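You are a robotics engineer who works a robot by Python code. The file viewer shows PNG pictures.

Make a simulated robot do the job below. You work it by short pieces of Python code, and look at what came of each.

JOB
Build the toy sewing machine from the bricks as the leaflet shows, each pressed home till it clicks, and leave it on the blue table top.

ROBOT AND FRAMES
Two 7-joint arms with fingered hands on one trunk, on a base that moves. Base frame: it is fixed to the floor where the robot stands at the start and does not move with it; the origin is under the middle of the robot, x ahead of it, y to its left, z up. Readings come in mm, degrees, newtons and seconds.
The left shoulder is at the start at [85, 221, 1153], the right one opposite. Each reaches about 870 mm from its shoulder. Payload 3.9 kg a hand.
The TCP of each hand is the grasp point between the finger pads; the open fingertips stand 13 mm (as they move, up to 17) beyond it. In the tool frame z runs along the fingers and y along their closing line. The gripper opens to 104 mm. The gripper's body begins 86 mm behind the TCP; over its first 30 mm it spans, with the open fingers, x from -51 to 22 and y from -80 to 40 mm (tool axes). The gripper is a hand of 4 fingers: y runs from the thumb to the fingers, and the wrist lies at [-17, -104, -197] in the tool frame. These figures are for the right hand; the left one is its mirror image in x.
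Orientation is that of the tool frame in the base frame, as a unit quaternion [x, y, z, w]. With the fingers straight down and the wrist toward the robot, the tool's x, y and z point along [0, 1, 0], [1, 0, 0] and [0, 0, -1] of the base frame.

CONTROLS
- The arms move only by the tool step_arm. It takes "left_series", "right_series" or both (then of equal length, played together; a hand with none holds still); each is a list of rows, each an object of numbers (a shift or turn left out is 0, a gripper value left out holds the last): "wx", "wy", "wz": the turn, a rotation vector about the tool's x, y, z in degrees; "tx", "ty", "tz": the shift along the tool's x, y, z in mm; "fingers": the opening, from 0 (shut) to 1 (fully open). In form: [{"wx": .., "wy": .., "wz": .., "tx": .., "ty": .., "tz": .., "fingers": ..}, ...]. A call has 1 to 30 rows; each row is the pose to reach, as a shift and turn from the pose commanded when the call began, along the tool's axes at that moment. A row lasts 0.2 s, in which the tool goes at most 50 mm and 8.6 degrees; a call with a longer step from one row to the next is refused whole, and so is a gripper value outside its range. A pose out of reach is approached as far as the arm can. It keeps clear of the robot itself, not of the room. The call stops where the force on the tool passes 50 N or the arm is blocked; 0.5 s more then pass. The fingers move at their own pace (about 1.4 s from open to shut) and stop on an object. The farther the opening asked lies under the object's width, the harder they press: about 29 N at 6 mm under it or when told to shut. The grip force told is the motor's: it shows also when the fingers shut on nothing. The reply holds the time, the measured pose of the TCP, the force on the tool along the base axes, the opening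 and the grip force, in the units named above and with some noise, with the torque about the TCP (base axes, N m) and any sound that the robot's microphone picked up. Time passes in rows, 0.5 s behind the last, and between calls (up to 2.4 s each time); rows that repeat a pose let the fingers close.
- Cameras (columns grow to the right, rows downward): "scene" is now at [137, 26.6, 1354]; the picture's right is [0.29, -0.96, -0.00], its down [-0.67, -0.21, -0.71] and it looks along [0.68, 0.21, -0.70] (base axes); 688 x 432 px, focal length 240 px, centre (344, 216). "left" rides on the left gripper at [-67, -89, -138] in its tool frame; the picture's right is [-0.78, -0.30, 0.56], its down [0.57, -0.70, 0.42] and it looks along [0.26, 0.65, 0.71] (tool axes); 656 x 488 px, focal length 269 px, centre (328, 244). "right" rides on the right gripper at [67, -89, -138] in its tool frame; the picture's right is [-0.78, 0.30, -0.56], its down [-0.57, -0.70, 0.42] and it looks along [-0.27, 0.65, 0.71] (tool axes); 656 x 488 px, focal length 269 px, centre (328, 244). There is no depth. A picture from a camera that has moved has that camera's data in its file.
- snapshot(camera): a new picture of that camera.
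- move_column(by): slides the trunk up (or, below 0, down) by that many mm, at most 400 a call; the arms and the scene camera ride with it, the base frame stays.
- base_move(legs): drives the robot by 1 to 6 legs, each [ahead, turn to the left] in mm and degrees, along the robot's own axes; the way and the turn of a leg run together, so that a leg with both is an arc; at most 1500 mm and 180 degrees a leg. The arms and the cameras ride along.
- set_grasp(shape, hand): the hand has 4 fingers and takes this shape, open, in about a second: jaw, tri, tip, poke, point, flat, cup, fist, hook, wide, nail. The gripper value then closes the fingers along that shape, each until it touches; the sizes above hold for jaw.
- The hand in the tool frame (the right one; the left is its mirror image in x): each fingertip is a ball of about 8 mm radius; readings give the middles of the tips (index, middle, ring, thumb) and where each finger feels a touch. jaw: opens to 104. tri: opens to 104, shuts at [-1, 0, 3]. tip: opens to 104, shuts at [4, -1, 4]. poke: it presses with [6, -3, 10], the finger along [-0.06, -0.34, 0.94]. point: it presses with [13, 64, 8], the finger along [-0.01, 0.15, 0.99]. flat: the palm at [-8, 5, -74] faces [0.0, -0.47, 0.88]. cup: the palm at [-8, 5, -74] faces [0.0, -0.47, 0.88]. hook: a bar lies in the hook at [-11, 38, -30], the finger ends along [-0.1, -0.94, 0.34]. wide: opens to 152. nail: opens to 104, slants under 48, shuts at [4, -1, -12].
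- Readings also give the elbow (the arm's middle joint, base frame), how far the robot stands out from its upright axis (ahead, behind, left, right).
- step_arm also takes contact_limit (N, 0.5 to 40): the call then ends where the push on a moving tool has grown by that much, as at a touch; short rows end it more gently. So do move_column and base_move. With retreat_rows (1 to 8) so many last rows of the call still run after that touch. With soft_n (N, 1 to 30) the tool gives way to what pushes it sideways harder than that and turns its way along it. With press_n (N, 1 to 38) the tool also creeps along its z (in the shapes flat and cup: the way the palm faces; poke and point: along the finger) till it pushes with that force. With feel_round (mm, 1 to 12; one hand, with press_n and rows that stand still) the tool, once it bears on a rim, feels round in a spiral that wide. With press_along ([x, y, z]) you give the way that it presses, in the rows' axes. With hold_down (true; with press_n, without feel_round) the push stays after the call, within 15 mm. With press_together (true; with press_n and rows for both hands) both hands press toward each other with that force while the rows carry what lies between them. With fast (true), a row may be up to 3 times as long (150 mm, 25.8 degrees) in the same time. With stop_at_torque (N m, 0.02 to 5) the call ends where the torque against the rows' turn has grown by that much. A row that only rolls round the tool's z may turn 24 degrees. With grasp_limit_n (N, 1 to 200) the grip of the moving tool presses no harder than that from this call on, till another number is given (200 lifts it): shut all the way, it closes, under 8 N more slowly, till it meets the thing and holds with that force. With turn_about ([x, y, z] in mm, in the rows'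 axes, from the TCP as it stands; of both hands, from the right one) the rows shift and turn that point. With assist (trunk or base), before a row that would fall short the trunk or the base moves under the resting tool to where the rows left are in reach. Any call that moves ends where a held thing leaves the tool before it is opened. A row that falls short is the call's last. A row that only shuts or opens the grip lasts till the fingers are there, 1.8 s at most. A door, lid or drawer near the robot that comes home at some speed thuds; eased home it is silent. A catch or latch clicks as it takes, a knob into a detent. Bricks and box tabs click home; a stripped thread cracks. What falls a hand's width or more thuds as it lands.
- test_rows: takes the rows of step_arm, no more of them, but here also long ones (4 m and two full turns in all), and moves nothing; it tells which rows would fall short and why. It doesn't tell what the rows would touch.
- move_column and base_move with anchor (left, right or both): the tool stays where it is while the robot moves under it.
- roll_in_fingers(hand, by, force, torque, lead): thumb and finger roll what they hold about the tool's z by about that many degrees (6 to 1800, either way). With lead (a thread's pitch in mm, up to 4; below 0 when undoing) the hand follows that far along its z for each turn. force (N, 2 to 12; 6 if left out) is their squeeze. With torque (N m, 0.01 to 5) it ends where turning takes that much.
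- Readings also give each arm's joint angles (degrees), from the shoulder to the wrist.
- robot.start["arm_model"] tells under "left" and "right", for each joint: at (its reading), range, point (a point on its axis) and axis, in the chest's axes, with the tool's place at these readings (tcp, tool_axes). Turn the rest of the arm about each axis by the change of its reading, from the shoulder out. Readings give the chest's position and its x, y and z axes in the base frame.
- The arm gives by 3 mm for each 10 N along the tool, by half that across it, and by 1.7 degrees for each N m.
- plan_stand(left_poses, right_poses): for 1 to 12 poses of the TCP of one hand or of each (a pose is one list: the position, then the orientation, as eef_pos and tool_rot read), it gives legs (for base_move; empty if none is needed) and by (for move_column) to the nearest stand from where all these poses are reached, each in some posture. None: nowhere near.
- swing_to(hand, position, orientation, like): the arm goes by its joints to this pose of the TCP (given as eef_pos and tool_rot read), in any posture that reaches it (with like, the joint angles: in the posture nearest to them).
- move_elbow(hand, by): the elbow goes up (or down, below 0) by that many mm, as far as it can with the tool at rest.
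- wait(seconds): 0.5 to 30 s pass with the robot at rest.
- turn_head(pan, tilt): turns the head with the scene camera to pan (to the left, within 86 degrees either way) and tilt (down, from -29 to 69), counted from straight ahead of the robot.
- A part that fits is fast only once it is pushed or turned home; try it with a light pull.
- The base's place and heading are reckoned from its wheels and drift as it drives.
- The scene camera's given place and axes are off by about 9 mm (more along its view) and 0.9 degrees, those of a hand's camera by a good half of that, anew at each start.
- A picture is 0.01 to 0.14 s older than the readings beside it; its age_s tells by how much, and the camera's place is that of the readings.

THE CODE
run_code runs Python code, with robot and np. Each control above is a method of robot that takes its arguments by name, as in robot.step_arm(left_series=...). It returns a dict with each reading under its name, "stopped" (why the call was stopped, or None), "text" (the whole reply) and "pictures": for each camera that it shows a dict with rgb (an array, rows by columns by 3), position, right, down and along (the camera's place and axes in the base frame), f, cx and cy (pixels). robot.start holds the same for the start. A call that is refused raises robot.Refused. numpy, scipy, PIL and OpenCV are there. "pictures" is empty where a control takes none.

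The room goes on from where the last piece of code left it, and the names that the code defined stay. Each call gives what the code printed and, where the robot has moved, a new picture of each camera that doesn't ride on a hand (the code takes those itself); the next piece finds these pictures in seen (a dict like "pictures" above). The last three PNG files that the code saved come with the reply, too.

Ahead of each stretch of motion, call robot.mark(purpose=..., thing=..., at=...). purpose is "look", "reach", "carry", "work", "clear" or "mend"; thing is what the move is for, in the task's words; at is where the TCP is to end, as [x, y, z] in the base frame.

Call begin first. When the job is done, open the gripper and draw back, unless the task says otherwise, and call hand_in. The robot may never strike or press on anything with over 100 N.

Request:
begin()

```text
The code runs in /workdir/runs/start0.
t: 0.0
left_eef_pos: [563.3, 222.8, 1102.1]
left_tool_rot: [0.706, 0.708, 0.0, 0.0]
left_wrist_force: [0.0, 0.3, -0.1]
left_moment: [0.02, 0.01, -0.02]
left_opening: 103.7
left_gripper_force: 0.1
left_shape: jaw
left_fingertips: [[-12.8, 58.9, 2.5], [10.4, 59.6, 4.4], [34.9, 59.8, 0.6], [-0.3, -59.6, 0.9]]
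left_joint angles: [46.6, 59.8, -17.3, 122.6, 57.8, -101.7, 49.5]
left_elbow: [263.0, 439.3, 1086.8]
right_eef_pos: [551.3, -249.4, 1047.6]
right_tool_rot: [0.706, 0.708, 0.0, 0.0]
right_wrist_force: [0.6, 0.5, 0.5]
right_moment: [0.0, -0.03, 0.02]
right_opening: 103.6
right_gripper_force: 0.1
right_shape: jaw
right_fingertips: [[12.0, 59.2, 3.0], [-11.5, 59.4, 4.1], [-34.8, 59.4, -0.6], [0.4, -61.0, 1.0]]
right_joint angles: [54.9, 88.2, -37.3, 108.9, -101.6, 71.7, -142.5]
right_elbow: [190.6, -487.3, 1190.4]
trunk travel left (down, up): [-600.0, 340.0]
robot x, y, heading: [1.1, 0.5, -0.1]
stands out: [641.0, 235.0, 519.0, 557.0]
chest position: [1.0, 0.2, 1146.8]
chest axes: [[1.0, 0.0, -0.0002], [0.0, 1.0, 0.0], [0.0002, 0.0, 1.0]]
head pan, tilt: [17.1, 44.6]
at 0 s; pictures: scene
```

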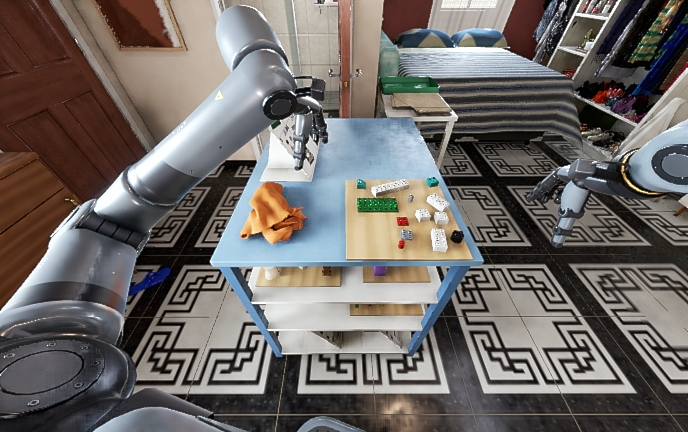

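```python
from PIL import Image
import json
print(robot.start.keys())
print(robot.start['arm_model'])
def save(p,name,scale=1):
    im=Image.fromarray(p['rgb'])
    if scale!=1: im=im.resize((int(im.width*scale),int(im.height*scale)),Image.LANCZOS)
    im.save(name)
for c in ['scene','left','right']:
    r=robot.snapshot(camera=c)
    p=r['pictures'][c]
    print(c,{k:v for k,v in p.items() if k!='rgb'})
    save(p,c+'.png',2)
```

```text
dict_keys(['stopped', 'text', 't', 'left_eef_pos', 'left_tool_rot', 'left_wrist_force', 'left_moment', 'left_opening', 'left_gripper_force', 'left_shape', 'left_fingertips', 'left_joint angles', 'left_elbow', 'right_eef_pos', 'right_tool_rot', 'right_wrist_force', 'right_moment', 'right_opening', 'right_gripper_force', 'right_shape', 'right_fingertips', 'right_joint angles', 'right_elbow', 'trunk travel left (down, up)', 'robot x, y, heading', 'stands out', 'chest position', 'chest axes', 'head pan, tilt', 'pictures', 'arm_model'])
{'left': {'at': [46.59, 59.76, -17.28, 122.65, 57.85, -101.74, 49.47], 'range': [[-66.0, 170.0], [-23.0, 147.0], [-147.0, 147.0], [2.0, 144.0], [-164.0, 164.0], [-115.0, 115.0], [-172.0, 172.0]], 'point': [[69.8, 153.6, 0.1], [84.7, 221.2, 6.2], [131.1, 290.2, -18.4], [263.3, 440.2, -61.9], [331.8, 373.1, -2.0], [458.8, 240.8, 152.6], [491.9, 240.8, 108.6]], 'axis': [[0.0001, -0.9553, -0.2955], [0.6871, -0.2147, 0.6942], [-0.5351, -0.7958, 0.2835], [0.2653, -0.4768, -0.838], [-0.3867, 0.7435, -0.5455], [-0.6066, -0.6507, -0.4569], [-0.6014, -0.0003, 0.7989]], 'slides': [False, False, False, False, False, False, False], 'tcp': [563.2, 224.0, -44.0], 'tool_axes': [[-0.0011, 1.0, -0.0004], [1.0, 0.0011, -0.0005], [-0.0005, -0.0004, -1.0]]}, 'right': {'at': [54.91, 88.24, -37.33, 108.89, -101.58, 71.68, -142.54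], 'range': [[-66.0, 170.0], [-23.0, 147.0], [-147.0, 147.0], [2.0, 144.0], [-164.0, 164.0], [-115.0, 115.0], [-172.0, 172.0]], 'point': [[69.8, -153.5, 0.1], [86.6, -220.4, 8.4], [109.7, -303.6, 17.2], [191.0, -489.2, 45.1], [293.7, -450.5, 72.4], [446.9, -267.7, 96.8], [480.0, -267.6, 52.9]], 'axis': [[-0.0001, -0.9553, 0.2955], [-0.5747, -0.2418, -0.7818], [0.2657, -0.9587, 0.1012], [-0.2669, 0.0277, 0.9633], [0.7904, 0.5781, 0.2024], [-0.4865, 0.7933, -0.366], [0.6018, 0.0005, -0.7987]], 'slides': [False, False, False, False, False, False, False], 'tcp': [551.3, -250.8, -99.8], 'tool_axes': [[-0.001, 1.0, -0.0001], [1.0, 0.001, -0.0001], [-0.0001, -0.0001, -1.0]]}}
scene {'position': array([ 137. ,   26.6, 1354. ]), 'right': array([ 2.938e-01, -9.559e-01, -1.000e-04]), 'down': array([-0.671 , -0.2062, -0.7122]), 'along': array([ 0.6807,  0.2093, -0.702 ]), 'f': 239.9, 'cx': 344.0, 'cy': 216.0, 'age_s': 0.045}
left {'position': array([ 473. ,  156.4, 1239.5]), 'right': array([-0.2953, -0.7759, -0.5575]), 'down': array([-0.7017,  0.5721, -0.4245]), 'along': array([ 0.6483,  0.2658, -0.7135]), 'f': 269.1, 'cx': 328.0, 'cy': 244.0, 'age_s': 0.04}
right {'position': array([ 461.9, -183.7, 1185. ]), 'right': array([ 0.2978, -0.7755,  0.5567]), 'down': array([-0.7021, -0.573 , -0.4228]), 'along': array([ 0.6469, -0.2649, -0.7152]), 'f': 269.1, 'cx': 328.0, 'cy': 244.0, 'age_s': 0.049}
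at 0 s; pictures: scene.png, left.png, right.png
```

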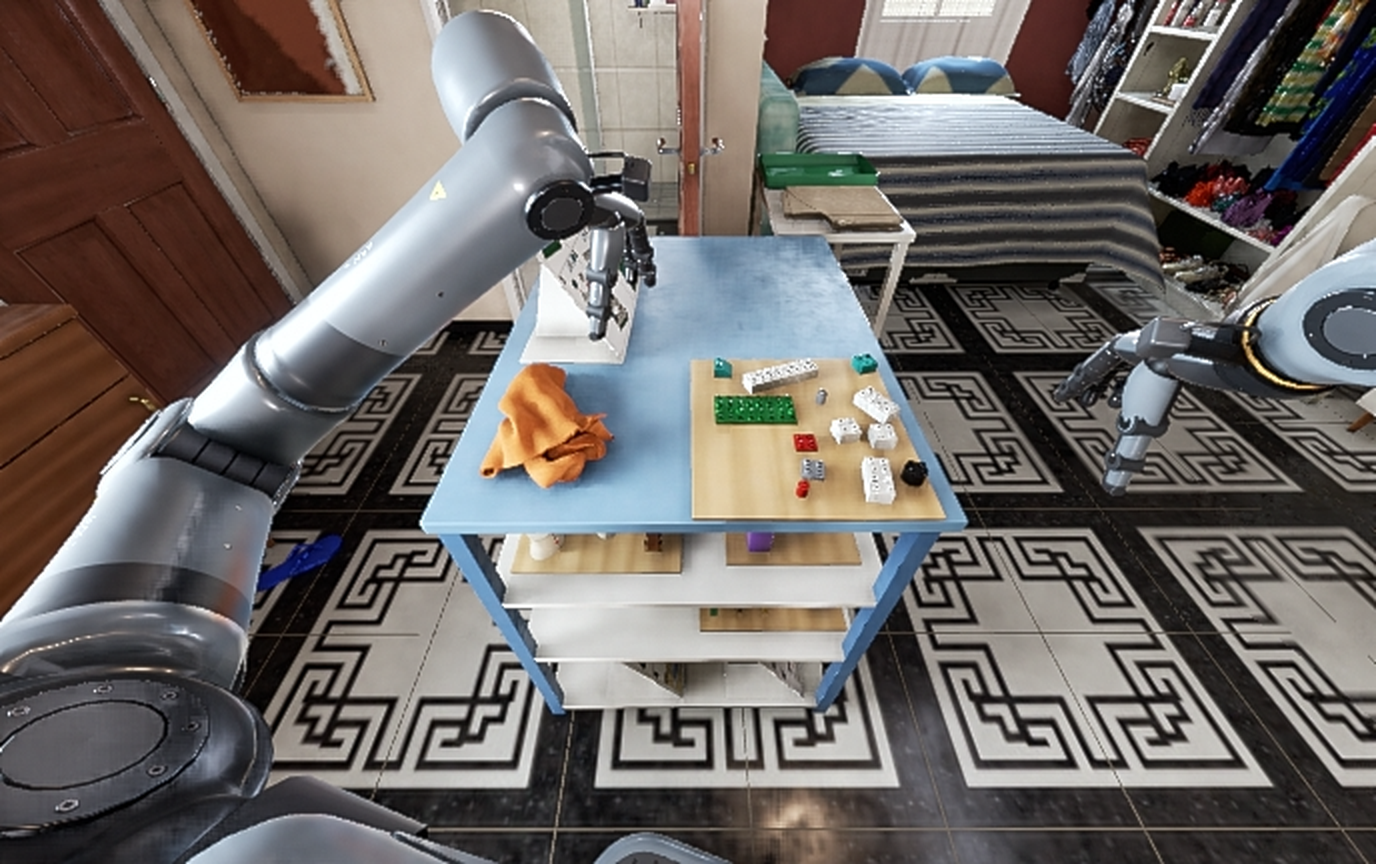

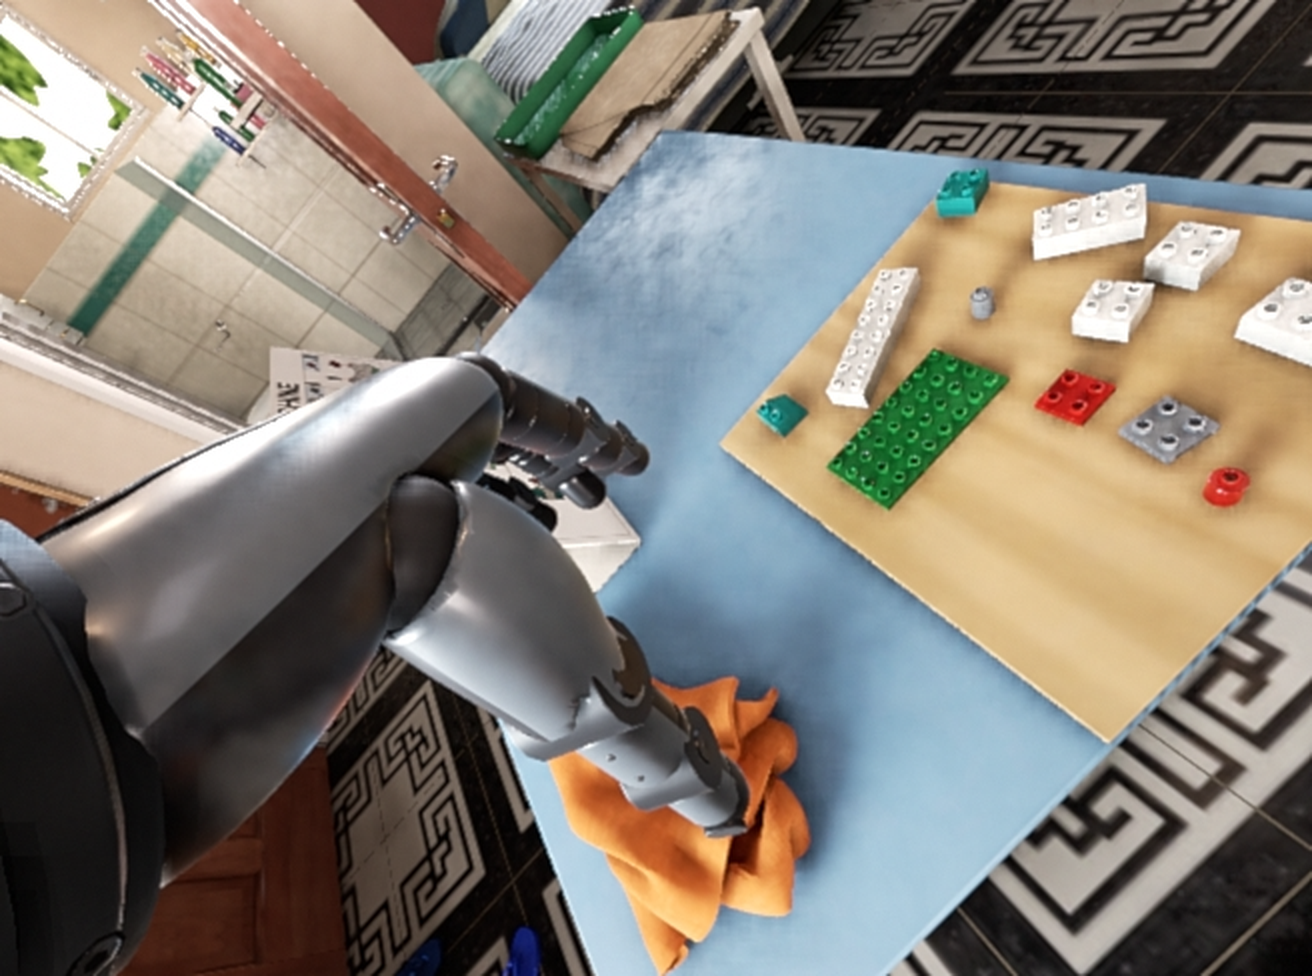

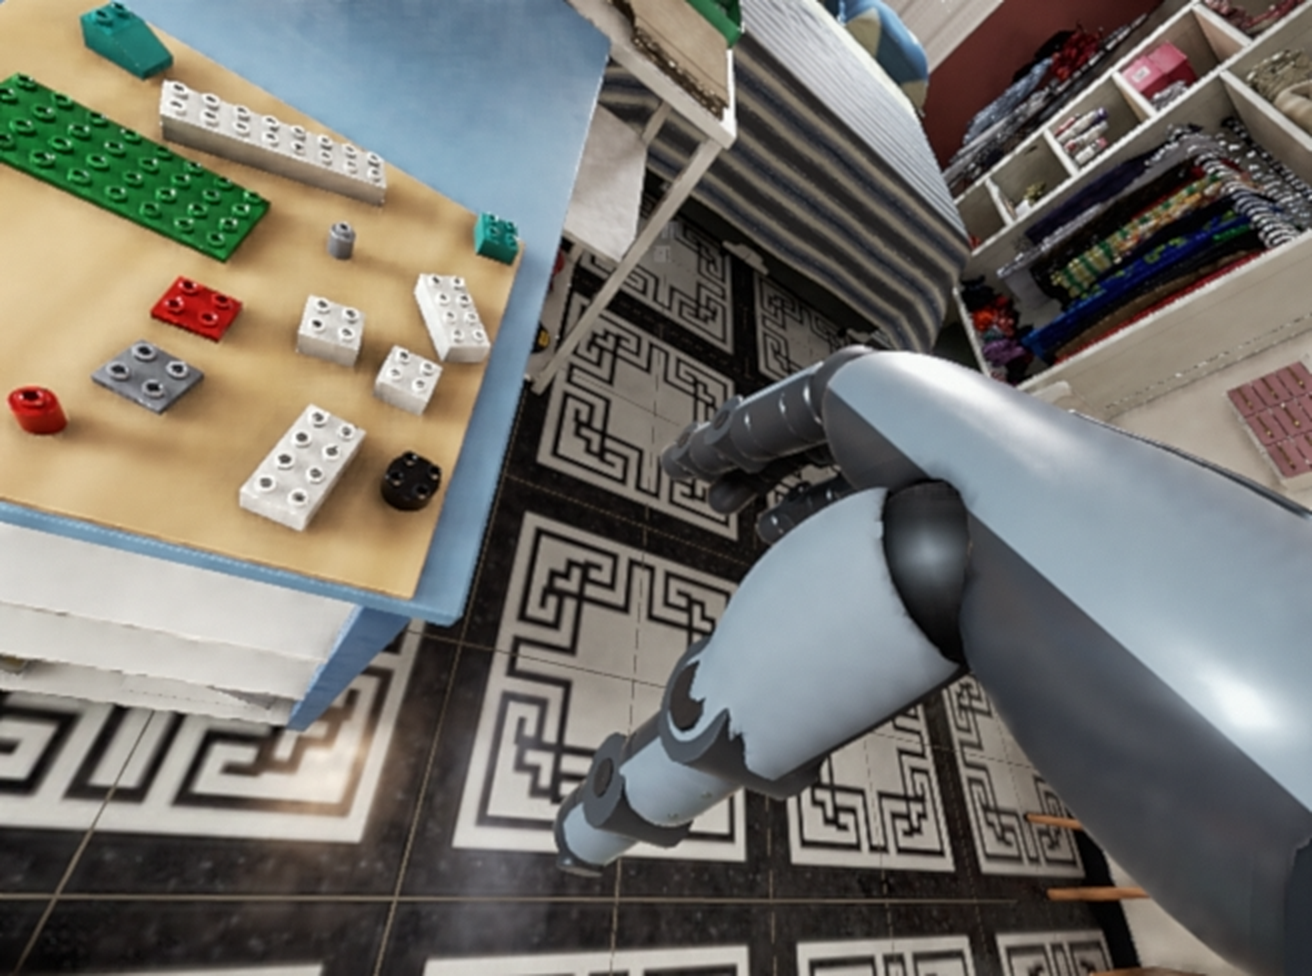

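```python
import pickle, cv2
from scipy.spatial.transform import Rotation as Rot
np.set_printoptions(precision=1,suppress=True,linewidth=160)
P0={c:robot.snapshot(camera=c)['pictures'][c] for c in ['scene','left','right']}
def ray(p,u,v):
    d=np.array(p['along'])+np.array(p['right'])*(u-p['cx'])/p['f']+np.array(p['down'])*(v-p['cy'])/p['f']
    return np.array(p['position'],float),d/np.linalg.norm(d)
def onz(p,u,v,z):
    o,d=ray(p,u,v); return o+d*(z-o[2])/d[2]
def proj(p,X):
    X=np.asarray(X,float)-np.array(p['position'])
    z=X@np.array(p['along'])
    return np.stack([p['cx']+p['f']*(X@np.array(p['right']))/z,p['cy']+p['f']*(X@np.array(p['down']))/z],-1)
def tri(obs):
    A=np.zeros((3,3));b=np.zeros(3)
    for p,u,v in obs:
        o,d=ray(p,u,v);M=np.eye(3)-np.outer(d,d);A+=M;b+=M@o
    X=np.linalg.solve(A,b)
    return X,[proj(p,X)-[u,v] for p,u,v in obs]
def crop(p,box,name,s=6):
    im=Image.fromarray(p['rgb']).crop(box); im=im.resize((im.width*s,im.height*s),Image.BICUBIC); im.save(name)
S,L,Rr=P0['scene'],P0['left'],P0['right']
print('grey cyl',tri([(S,411,198),(L,491,151),(Rr,171,120)]))
print('red cyl',tri([(S,401,244),(L,613,243),(Rr,19,205)]))
print('red plate',tri([(S,402.5,221),(L,537.5,198),(Rr,98.5,154)]))
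print('board corner far-left',tri([(S,345.5,180),(L,361,221.5)]))
print('board corner near-left',tri([(S,346.5,259),(L,554,371)]))
print('board corner near-right',tri([(S,473,259),(Rr,207,299)]))
print('table corner near-right',tri([(S,483,261),(Rr,231,309)]))
print('leaflet base corner',tri([(S,312,181),(L,320,272)]))
crop(S,(240,90,350,200),'a.png',8)
crop(S,(330,165,490,275),'b.png',8)
```

```text
grey cyl (array([769.5,  -9. , 856.5]), [array([ 1.3, -1.5]), array([-0.6,  3.5]), array([-0.4,  1. ])])
red cyl (array([567.6,  -3.3, 855.9]), [array([ 1.5, -0.9]), array([0. , 5.7]), array([ 2.5, -1.4])])
red plate (array([662.8,   3.5, 850. ]), [array([ 1.4, -1.3]), array([-0.6,  4.7]), array([0.8, 0.2])])
board corner far-left (array([843.2, 230.8, 821.9]), [array([ 1.8, -0.6]), array([-1.3,  3.2])])
board corner near-left (array([491.9, 125.5, 833.7]), [array([ 1.3, -0.2]), array([-1.8,  2.5])])
board corner near-right (array([ 589.3, -192.3,  828.6]), [array([1.1, 1. ]), array([-0.9, -2.6])])
table corner near-right (array([ 598.7, -223.8,  817.7]), [array([1.9, 1.5]), array([-1.7, -3.9])])
leaflet base corner (array([814.4, 361.4, 806.2]), [array([0.3, 0.1]), array([-0.4,  0.4])])
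at 0 s; pictures: a.png, b.png
```

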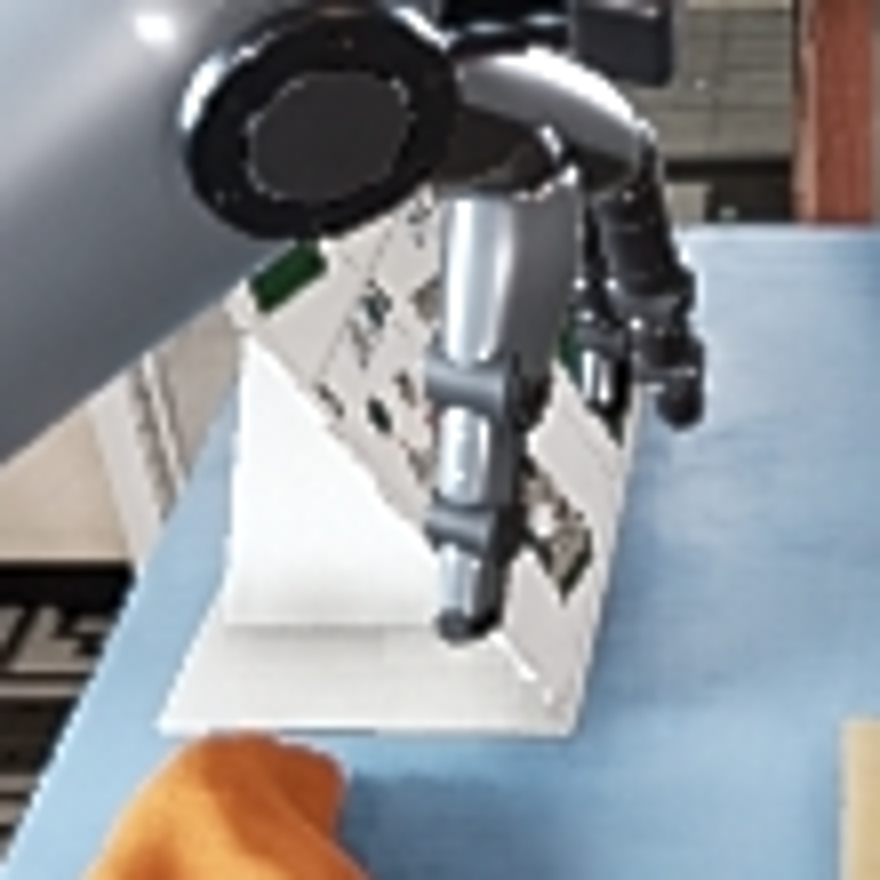

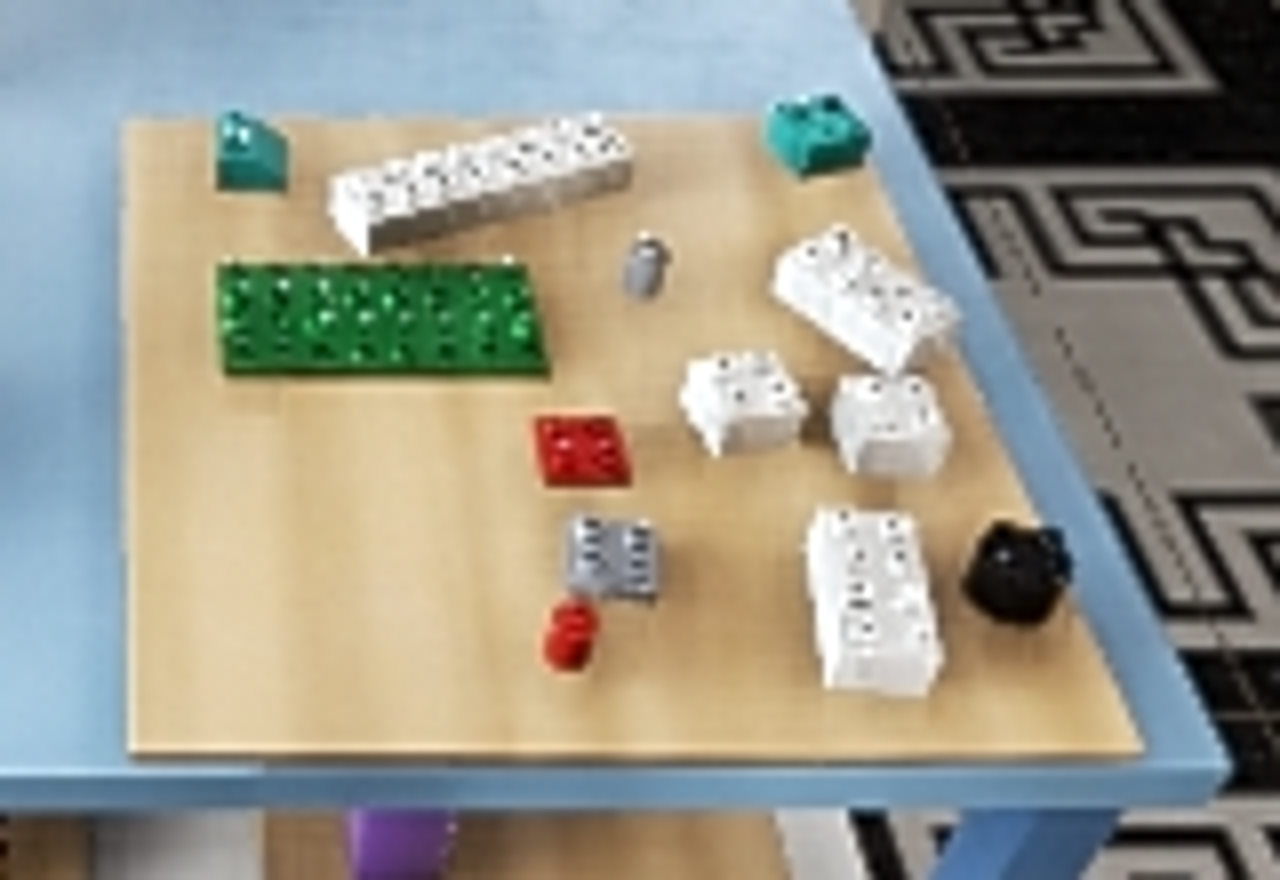

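```python
for n,(u,v) in dict(tnl=(210,261),tnr=(483,261),tfr=(413,118.5),bnl=(260,181.5),bnr=(312,181.5),lb=(309,178),lfar=(320,140),bdfl=(345.5,180),bdnl=(346.5,259),bdnr=(473,259),bdfr=(437,180)).items():
    print(n,onz(S,u,v,825))
print(tri([(S,268,127.5),(L,136,174)]))
crop(L,(100,150,340,310),'a.png',5)
crop(S,(230,250,490,370),'b.png',5)
```

```text
tnl [384.4 472.7 825. ]
tnr [ 596. -216.  825.]
tfr [1467.8   49.9  825. ]
bnl [732.  532.8 825. ]
bnr [788.1 349.9 825. ]
lb [805.1 369.1 825. ]
lfar [1096.3  437.8  825. ]
bdfl [833.2 234.8 825. ]
bdnl [496.3 130.1 825. ]
bdnr [ 595.  -191.2  825. ]
bdfr [932.8 -89.2 825. ]
(array([ 291.2,   86.7, 1277.5]), [array([59.1,  2.5]), array([ 49.5, -47.7])])
at 0 s; pictures: a.png, b.png
```

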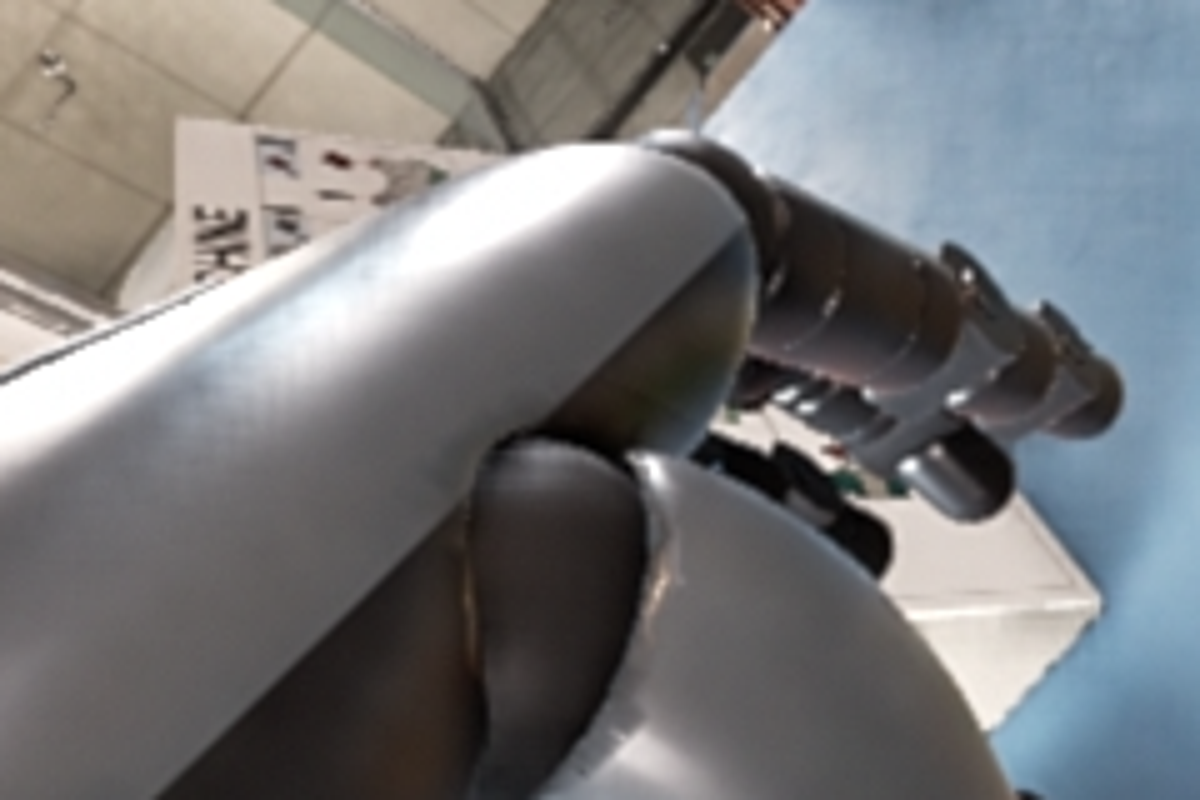

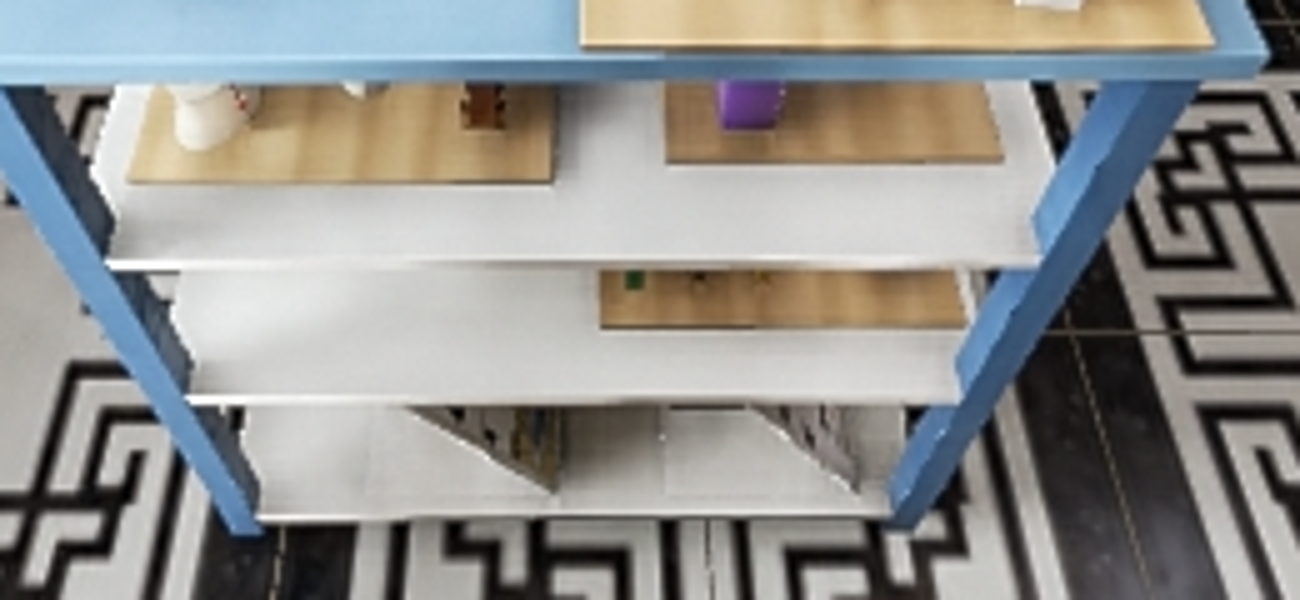

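```python
from scipy.optimize import least_squares
AM=robot.start['arm_model']
def fk(hand,q,full=False):
    m=AM[hand]; R=np.eye(3); t=np.zeros(3); pts=[]
    for i in range(7):
        p=np.array(m['point'][i]); a=np.array(m['axis'][i]); a=a/np.linalg.norm(a)
        pts.append(R@p+t)
        Ri=Rot.from_rotvec(a*np.radians(q[i]-m['at'][i])).as_matrix()
        t=R@(p-Ri@p)+t; R=R@Ri
    pos=R@np.array(m['tcp'])+t; Rt=R@np.array(m['tool_axes']).T
    return (pos,Rt,np.array(pts)) if full else (pos,Rt)
def ik(hand,pos,R,q0,chest,Rc,margin=4,w=0.002):
    pl=Rc.T@(np.array(pos)-chest); Rl=Rc.T@R
    rg=np.array(AM[hand]['range']); lo=rg[:,0]+margin; hi=rg[:,1]-margin
    q0=np.clip(q0,lo+.01,hi-.01)
    def f(q):
        p,Rt=fk(hand,q); return np.r_[p-pl,200*Rot.from_matrix(Rt@Rl.T).as_rotvec(),w*(q-q0)]
    s=least_squares(f,q0,bounds=(lo,hi),max_nfev=60)
    return s.x,np.linalg.norm(s.fun[:6])
R0=np.array([[0,1,0],[1,0,0],[0,0,-1.]])
def Rz(a): return Rot.from_euler('z',a,degrees=True).as_matrix()
def Rdown(yaw): return Rz(yaw)@R0
TH=17.1
A_=Rz(TH)[:,0];B_=Rz(TH)[:,1]
def tab(X): return Rz(TH).T@np.array(X,float)
br=dict(green=(377.5,205),w28=(390,186),tslope=(361,185),teal=(432,182),gcyl=(411,198),w24a=(438,203),w22a=(423,215),w22b=(441,218),redp=(402.5,221),greyp=(406.5,235),rcyl=(401,244),w24b=(439,240),black=(457,237))
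for k,(u,v) in br.items(): print(k,onz(S,u,v,840),tab(onz(S,u,v,840)))
for d in (120,170):
  chest=np.array([d*A_[0],d*A_[1],1147]);Rc=Rz(TH)
  for k in ['green','w28','teal','rcyl','black']:
    X=onz(S,*br[k],840); s=''
    for yaw in range(-120,181,20):
        q,e=ik('right',X,Rdown(TH+yaw),np.array(AM['right']['at']),chest,Rc)
        s+=f' {yaw}' if e<1 else ''
    print(d,k,s)
```

```text
green [714.8  92.1 840. ] [ 710.3 -122.2  840. ]
w28 [825.4  70.  840. ] [ 809.5 -175.8  840. ]
tslope [801.2 168.3 840. ] [815.3 -74.7 840. ]
teal [892.5 -69.3 840. ] [ 832.7 -328.7  840. ]
gcyl [781.4  -6.8 840. ] [ 744.8 -236.3  840. ]
w24a [781.7 -92.8 840. ] [ 719.9 -318.5  840. ]
w22a [710.7 -50.3 840. ] [ 664.5 -257.1  840. ]
w22b [ 713.4 -103.3  840. ] [ 651.5 -308.5  840. ]
redp [666.4   6.5 840. ] [ 638.8 -189.8  840. ]
greyp [614.2 -11.4 840. ] [ 583.7 -191.5  840. ]
rcyl [577.1  -0.8 840. ] [ 551.3 -170.5  840. ]
w24b [622.2 -99.6 840. ] [ 565.4 -278.1  840. ]
black [ 648.3 -147.6  840. ] [ 576.2 -331.7  840. ]
120 green  -120 -100 -80 -60 -40 -20 0 20
120 w28  -100 -80 -60 -40 -20 0
120 teal  -80 -60 -40 -20 0
120 rcyl  -120 -100 -80 -60 -40 -20 0 20 40
120 black  -120 -100 -80 -60 -40 -20 0
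170 green  -120 -100 -80 -60 -40 -20 0 20 60
170 w28  -120 -100 -80 -60 -40 -20 0 20
170 teal  -120 -100 -80 -60 -40 -20 0
170 rcyl  -120 -100 -80 -60 -40 -20 20 40
170 black  -120 -100 -80 -60 -40 -20 0 40 60
at 0 s; pictures: none, as the robot has not moved
```

```python
def track(hand,q,poses,chest,Rc,margin=4):
    out=[]
    for X,R in poses:
        q,e=ik(hand,X,R,q,chest,Rc,margin=margin,w=0.01)
        out.append((q.copy(),e))
    return out
qA=np.array(AM['right']['at']); qB=qA.copy(); qB[4]+=180; qB[5]*=-1; qB[6]+=180
print(fk('right',qA)[0],fk('right',qB)[0])
for d,h in ((150,1147),(150,1247),(200,1147)):
  chest=np.array([d*A_[0],d*A_[1],h]);Rc=Rz(TH)
  for k in ['green','w28','teal','rcyl','black']:
    X=onz(S,*br[k],840); s=''
    for nm,qq in (('A',qA),('B',qB)):
        q,e=ik('right',X,Rdown(TH),qq,chest,Rc,w=0.01)
        res=[]
        for sg in (-1,1):
            o=track('right',q,[(X,Rdown(TH+sg*y)) for y in range(0,181,10)],chest,Rc)
            n=0
            while n<len(o) and o[n][1]<1.5: n+=1
            res.append(sg*(n-1)*10)
        s+=f' {nm}{res} {np.round(q)}'
    print(d,h,k,s)
```

```text
[ 551.3 -250.8  -99.8] [ 611.2 -348.6  -54.8]
150 1147 green  A[-180, 30] [  50.   59.  -53.  107. -137.   69. -121.] B[-90, 180] [ 41.  56. -60. 119.  27. -74.  74.]
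150 1147 w28  A[-120, 20] [  54.   55.  -53.   84. -129.   59. -138.] B[-120, 110] [ 48.  53. -58.  99.  37. -63.  61.]
150 1147 teal  A[-110, 0] [  48.   64.  -48.   70. -111.   48. -164.] B[-120, 80] [ 44.  64. -53.  90.  51. -51.  42.]
150 1147 rcyl  A[-180, 40] [  27.   81.  -42.  140. -141.   70. -109.] B[-70, 0] [-22. -10. -26. 140. -22. -86.   4.]
150 1147 black  A[-180, 10] [  33.  112.  -58.  128. -122.   30. -124.] B[-100, 180] [ 27. 114. -71. 140.  15. -30.  92.]
150 1247 green  A[-180, 30] [  42.   52.  -57.   99. -148.   61. -119.] B[-100, 180] [ 33.  48. -64. 107.  15. -65.  74.]
150 1247 w28  A[-100, 20] [  48.   48.  -56.   74. -136.   49. -137.] B[-100, 90] [ 44.  47. -65.  88.  28. -52.  65.]
150 1247 teal  A[-100, 0] [  43.   56.  -51.   60. -114.   38. -167.] B[-100, 60] [ 39.  55. -55.  78.  43. -41.  42.]
150 1247 rcyl  A[-180, 80] [  22.   72.  -53.  131. -159.   64. -106.] B[-90, 180] [  8.  66. -61. 134.  -3. -66.  82.]
150 1247 black  A[-180, 30] [  16.   95.  -50.  119. -143.   32. -116.] B[-110, 180] [-14.  83. -33. 126.  10. -38.  73.]
200 1147 green  A[-180, 40] [  46.   63.  -52.  118. -139.   73. -115.] B[-80, 180] [ 36.  59. -61. 129.  23. -77.  78.]
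200 1147 w28  A[-160, 20] [  50.   61.  -52.   97. -131.   61. -131.] B[-110, 180] [ 42.  59. -57. 111.  33. -66.  65.]
200 1147 teal  A[-140, 0] [  42.   73.  -48.   84. -112.   47. -156.] B[-150, 110] [ 36.  72. -49. 103.  48. -51.  48.]
200 1147 rcyl  A[10, -10] [   5.   71.  -20.  140. -138.   76. -124.] B[10, -10] [-33. -19. -34. 140. -35. -81.  -2.]
200 1147 black  A[-180, 10] [  38.  121.  -67.  137. -130.   26. -115.] B[0, 180] [ -8. 131. -45. 140. -20. -22. 134.]
at 0 s; pictures: none, as the robot has not moved
```

```python
robot.mark(purpose="reach",thing="bricks and leaflet on the blue table",at=[738,-52,1048])
r=robot.base_move(legs=[[140,17.1]])
print(r['text'])
P1={c:robot.snapshot(camera=c)['pictures'][c] for c in ['scene','left','right']}
for c in ['left','right']: save(P1[c],c+'.png',2)
```

```text
t: 2.0
left_eef_pos: [610.4, 404.3, 1103.8]
left_tool_rot: [0.591, 0.807, 0.0, 0.0]
left_wrist_force: [-0.1, -0.9, 0.1]
left_moment: [0.05, -0.02, 0.0]
left_opening: 103.7
left_gripper_force: 0.1
left_shape: jaw
left_fingertips: [[-12.8, 58.9, 2.5], [10.4, 59.6, 4.4], [34.9, 59.8, 0.6], [-0.3, -59.6, 0.9]]
left_joint angles: [46.6, 59.7, -17.3, 122.6, 57.9, -101.8, 49.4]
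left_elbow: [257.9, 524.1, 1086.2]
right_eef_pos: [740.8, -50.8, 1046.8]
right_tool_rot: [0.591, 0.807, 0.0, 0.0]
right_wrist_force: [0.1, 0.4, -0.9]
right_moment: [0.04, -0.03, 0.0]
right_opening: 103.4
right_gripper_force: 0.1
right_shape: jaw
right_fingertips: [[12.0, 59.2, 3.0], [-11.5, 59.4, 4.1], [-35.2, 59.4, 0.0], [0.4, -61.0, 1.0]]
right_joint angles: [55.0, 88.1, -37.4, 108.9, -101.6, 71.8, -142.5]
right_elbow: [467.5, -387.5, 1193.3]
trunk travel left (down, up): [-600.0, 340.0]
robot x, y, heading: [141.0, 20.7, 17.2]
stands out: [640.0, 235.0, 519.0, 557.0]
chest position: [139.6, 21.3, 1147.1]
chest axes: [[0.9536, 0.301, 0.0007], [-0.301, 0.9536, 0.0003], [-0.0006, -0.0005, 1.0]]
head pan, tilt: [17.1, 44.6]
at 2 s; pictures: scene, left.png, right.png
```

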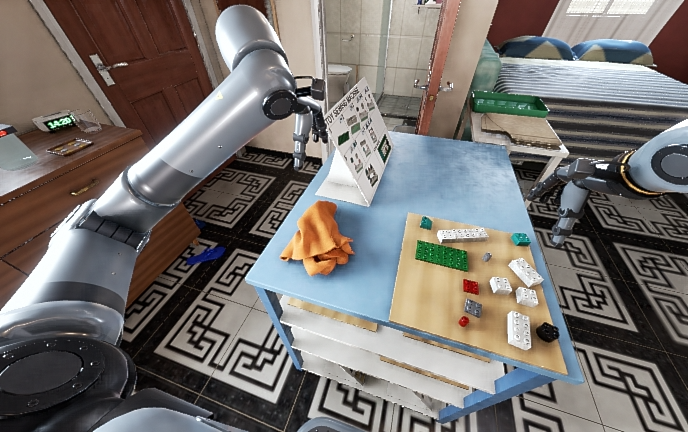

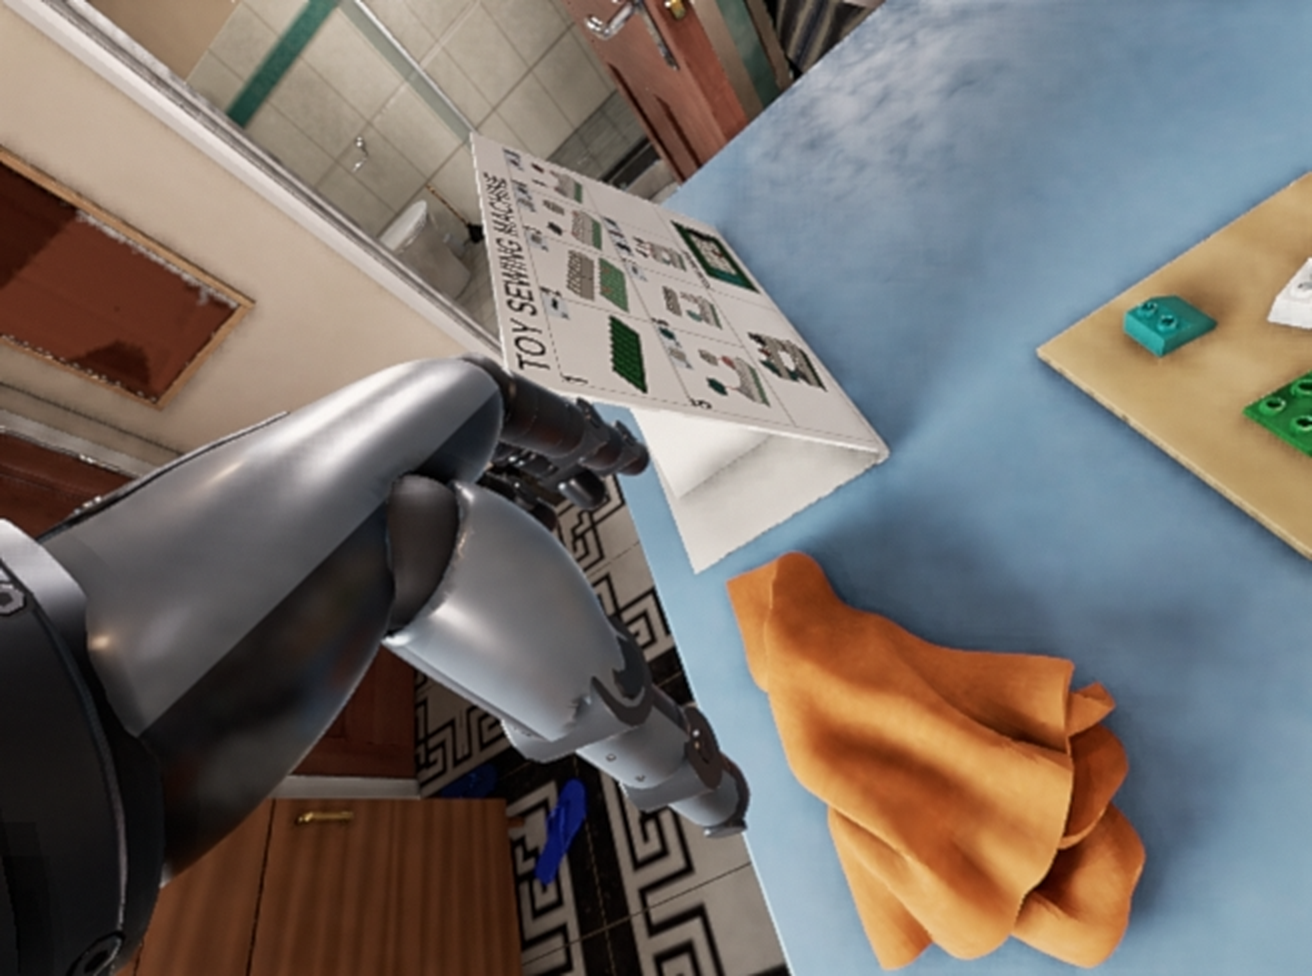

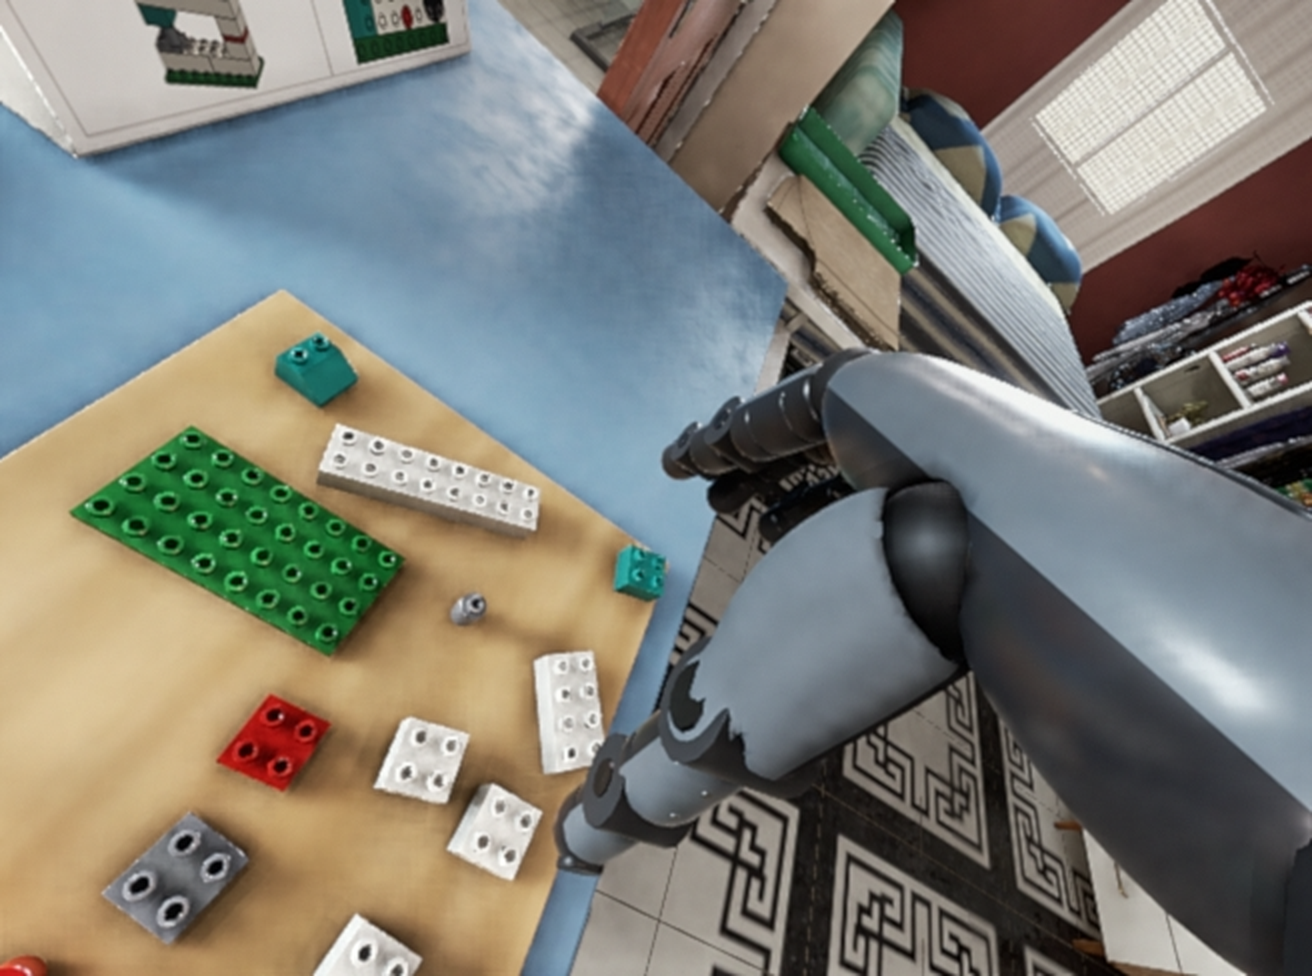

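```python
S1,L1,R1=P1['scene'],P1['left'],P1['right']
crop(S1,(300,60,410,220),'a.png',7)
bn=tri([(S1,368,205),(L1,443,227),(R1,39,78)]);print(bn,tab(bn[0]))
bf=tri([(S1,392,148),(L1,331,104),(R1,234,25)]);print(bf,tab(bf[0]))
tf=tri([(S1,364,76),(L1,236,66),(L,136,174)]);print(tf,tab(tf[0]))
tn=tri([(S1,323,112),(S,268,127.5),(L1,255,193)]);print(tn,tab(tn[0]))
```

```text
(array([783.7, 347.6, 840.9]), [array([ 1.5, -1.1]), array([-0.6,  4.2]), array([1.1, 0.2])]) [851.3 101.8 840.9]
(array([1225.2,  487.7,  838.3]), [array([-0.1, -8.6]), array([13.9, 13.6]), array([ 2.3, -5.6])]) [1314.4  105.9  838.3]
(array([1098. ,  567.8, 1115. ]), [array([ 2.3, -1.7]), array([2. , 2.4]), array([-1.7,  2.9])]) [1216.4  219.8 1115. ]
(array([ 682.2,  426. , 1119.6]), [array([ 3.5, 12. ]), array([ -9.8, -20.4]), array([32.3, 16.7])]) [ 777.4  206.6 1119.6]
at 2 s; pictures: a.png
```

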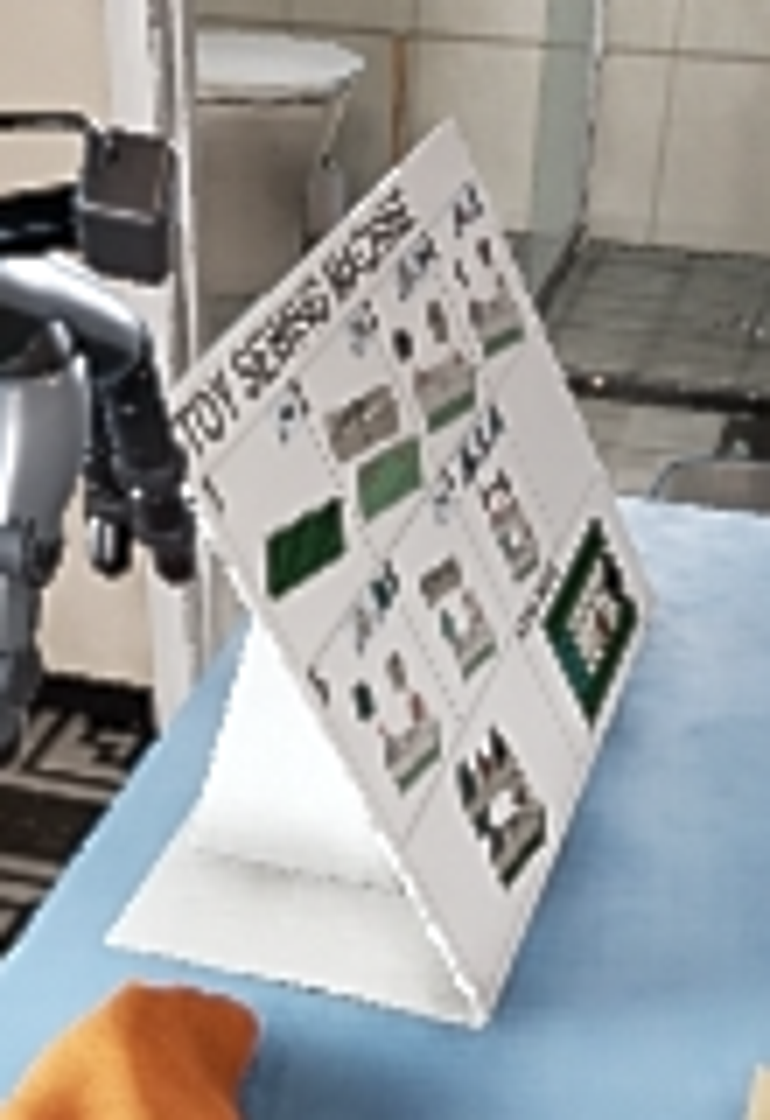

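```python
from scipy.optimize import minimize
from matplotlib.path import Path as MPath
```

```text
Traceback (most recent call last):
  File "code8", line 3, in <module>
    from matplotlib.path import Path as MPath
ModuleNotFoundError: No module named 'matplotlib'
at 2 s; pictures: none, as the robot has not moved
```

```python
from scipy.optimize import minimize
CAM={'left':dict(p=np.array([-67,-89,-138.]),r=[-0.78,-0.30,0.56],d=[0.57,-0.70,0.42],a=[0.26,0.65,0.71]),
     'right':dict(p=np.array([67,-89,-138.]),r=[-0.78,0.30,-0.56],d=[-0.57,-0.70,0.42],a=[-0.27,0.65,0.71])}
def campose(hand,pos,R):
    c=CAM[hand]; return dict(position=pos+R@c['p'],right=R@c['r'],down=R@c['d'],along=R@c['a'],f=269.1,cx=328,cy=244)
maskR=np.array([(330,228),(425,172),(700,265),(700,520),(590,490),(480,335),(390,395),(290,440),(276,415),(345,320),(375,275)],np.float32)
maskL=maskR.copy(); maskL[:,0]=656-maskL[:,0]
MASK={'left':maskL,'right':maskR}
def T2B(x): return Rz(TH)@np.array(x,float)
Lo=np.array([851,102,840.]);Lu=np.array([374,0,0.]);Lv=np.array([0,118,275.]);Ln=np.array([0,-.919,.394])
chest=np.array(r['chest position']);Rc=np.array(r['chest axes']).T
g=[(a,b) for a in (0.04,.27,.5,.73,.96) for b in (0.05,.33,.6,.85)]
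G=np.array([T2B(Lo+a*Lu+b*Lv) for a,b in g]); eu=T2B(Lu/374); ev=T2B(Lv/np.linalg.norm(Lv))
def handpts(hand):
    s=1 if hand=='right' else -1
    return np.array([[s*x,y,z] for x in(-51,25) for y in(-69,75) for z in(-100,12)]+[[s*90,-89,-138],[-17*s,-104,-250]],float)
def score(hand,q,verbose=False):
    p,Rt,pts=fk(hand,q,True); p=chest+Rc@p; Rt=Rc@Rt; pts=chest+pts@Rc.T
    c=campose(hand,p,Rt)
    z=(G-c['position'])@c['along']
    if z.min()<30: return 1000-z.min()
    uv=proj(c,G); J=np.stack([proj(c,G+eu)-uv,proj(c,G+ev)-uv],-1)
    sv=np.linalg.svd(J,compute_uv=False)[:,1]
    pen=np.sum(np.maximum(0,np.abs(uv-[328,244])-[320,236]))*0.01
    pen+=0.01*sum(max(0,cv2.pointPolygonTest(MASK[hand],(float(a),float(b)),True)+12) for a,b in uv)
    H=np.vstack([p+handpts(hand)@Rt.T,pts[3:]]); Ht=H@Rz(TH)
    pen+=0.02*np.sum(np.maximum(0,920-H[:,2]))+0.02*np.sum(np.maximum(0,70-(Ht-Lo)@Ln)*(Ht[:,0]>760))
    rg=np.array(AM[hand]['range']); pen+=0.05*np.sum(np.maximum(0,rg[:,0]+12-q)+np.maximum(0,q-rg[:,1]+12))+0.05*max(0,25-q[3])
    mv=np.linalg.norm(q-np.array(AM[hand]['at']))
    if verbose: print(hand,np.round(q),'sv',round(sv.min(),2),round(sv.mean(),2),'pen',round(pen,2),'tcp',tab(p),'cam',tab(c['position']),'elb',tab(pts[3]),'mv',round(mv)); return p,Rt,uv
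    return -(sv.min()+0.5*sv.mean())+pen+0.0008*mv
rng=np.random.default_rng(0); best={}
for hand in ('left','right'):
    res=[]
    rg=np.array(AM[hand]['range'])
    cand=[np.clip(np.array(AM[hand]['at'])+rng.normal(size=7)*[30,30,40,40,70,50,70],rg[:,0]+12,rg[:,1]-12) for i in range(1500)]
    cand.sort(key=lambda q:score(hand,q))
    for q0 in cand[:6]:
        s=minimize(lambda q:score(hand,q),q0,method='Nelder-Mead',options=dict(maxfev=900,initial_simplex=np.vstack([q0,q0+15*np.eye(7)])))
        res.append((s.fun,s.x))
    res.sort(key=lambda t:t[0]); best[hand]=res
    for f,q in res[:4]: score(hand,q,True)
```

```text
left [ -3.  50.  16. 111. 141. -49. 140.] sv 0.37 0.55 pen 0.0 tcp [ 711.   265.2 1095.7] cam [ 670.8  419.2 1017.4] elb [222.3 429.5 966. ] mv 147
left [105.   1. -39.  60.  33. -99. -32.] sv 0.23 0.48 pen 0.0 tcp [ 763.2 -160.2 1283.6] cam [ 594.2 -159.  1337.5] elb [ 485.9   75.  1229.9] mv 136
left [ 45.  97. -51.  72. 143. -69.  39.] sv 0.18 0.38 pen 0.0 tcp [ 689.1  475.5 1007.3] cam [ 671.5  554.3 1165.2] elb [ 286.3  481.  1199.6] mv 116
left [-42. 135.  73. 132.  89. -99. 133.] sv 0.23 0.36 pen 0.0 tcp [ 616.8  191.3 1152.7] cam [ 596.8   81.4 1290.5] elb [ 306.1  401.2 1331.1] mv 172
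right [ 44.  22. -20.  81. -99.  56. -36.] sv 0.75 0.81 pen 0.0 tcp [ 798.1   66.2 1077.7] cam [ 798.5 -107.1 1115.6] elb [ 445.8 -307.2  975. ] mv 131
right [ 108.   64. -103.   93.   -2.   30.  -47.] sv 0.71 0.72 pen 0.0 tcp [ 783.4   35.6 1210.6] cam [ 788.4 -139.  1241.3] elb [ 442.9 -397.5 1287. ] mv 169
right [ 50.  80. -59. 118. -33.  22. -68.] sv 0.61 0.63 pen 0.0 tcp [ 669.5  -35.3 1099.6] cam [ 680.3 -207.6 1140.1] elb [ 358.4 -499.8 1142.4] mv 115
right [ 15. 114. -20. 132.   7.  35. -90.] sv 0.54 0.55 pen 0.0 tcp [ 602.3 -111.8 1173.4] cam [ 623.8 -283.2 1213.6] elb [ 239.5 -509.7 1260.8] mv 137
at 2 s; pictures: none, as the robot has not moved
```

```python
import time
t0=time.time()
hand='right';res=[]
seeds=[q for f,q in best['right'][:3]]
for k in range(3):
  for q0 in list(seeds):
    s=minimize(lambda q:score(hand,q),q0,method='Nelder-Mead',options=dict(maxfev=1200,initial_simplex=np.vstack([q0,q0+12*rng.normal(size=(7,7))])))
    res.append((s.fun,s.x))
  seeds=[q for f,q in res[-3:]]
for q in seeds:
    p,Rt,uv=score(hand,q,True); print(np.round(Rz(TH).T@Rt,2).tolist()); print(uv[[0,3,16,19]])
print(time.time()-t0)
```

```text
right [ 50.  19. -18.  60. -89.  62. -59.] sv 0.85 0.86 pen 0.0 tcp [ 847.8   42.1 1055.4] cam [ 866.7 -129.5 1096.1] elb [ 467.1 -287.7  997.5] mv 122
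[[0.95, 0.02, 0.31], [-0.3, 0.3, 0.91], [-0.07, -0.96, 0.29]]
[[373.1 142.6]
 [283.8 327.1]
 [100.4  10.4]
 [  8.  198.9]]
right [ 92.  49. -98.  76.  -2.  30. -64.] sv 0.85 0.86 pen 0.0 tcp [ 846.2   63.  1104.7] cam [ 855.3 -110.1 1141.9] elb [ 494.2 -353.2 1211.5] mv 160
[[0.86, -0.19, 0.47], [-0.41, 0.3, 0.86], [-0.31, -0.93, 0.18]]
[[340.9  90.1]
 [307.6 292. ]
 [ 42.   38.8]
 [  8.  244.8]]
right [ 90.  55. -83.  84. -27.  29. -31.] sv 0.74 0.8 pen 0.0 tcp [ 806.1   70.4 1180.3] cam [ 804.2 -105.4 1203.9] elb [ 480.4 -379.  1216. ] mv 158
[[0.79, -0.24, 0.56], [-0.45, 0.39, 0.81], [-0.41, -0.89, 0.2]]
[[294.3  18.9]
 [287.2 222.1]
 [  8.   10.4]
 [ 16.3 209.6]]
12.004398584365845
at 2 s; pictures: none, as the robot has not moved
```

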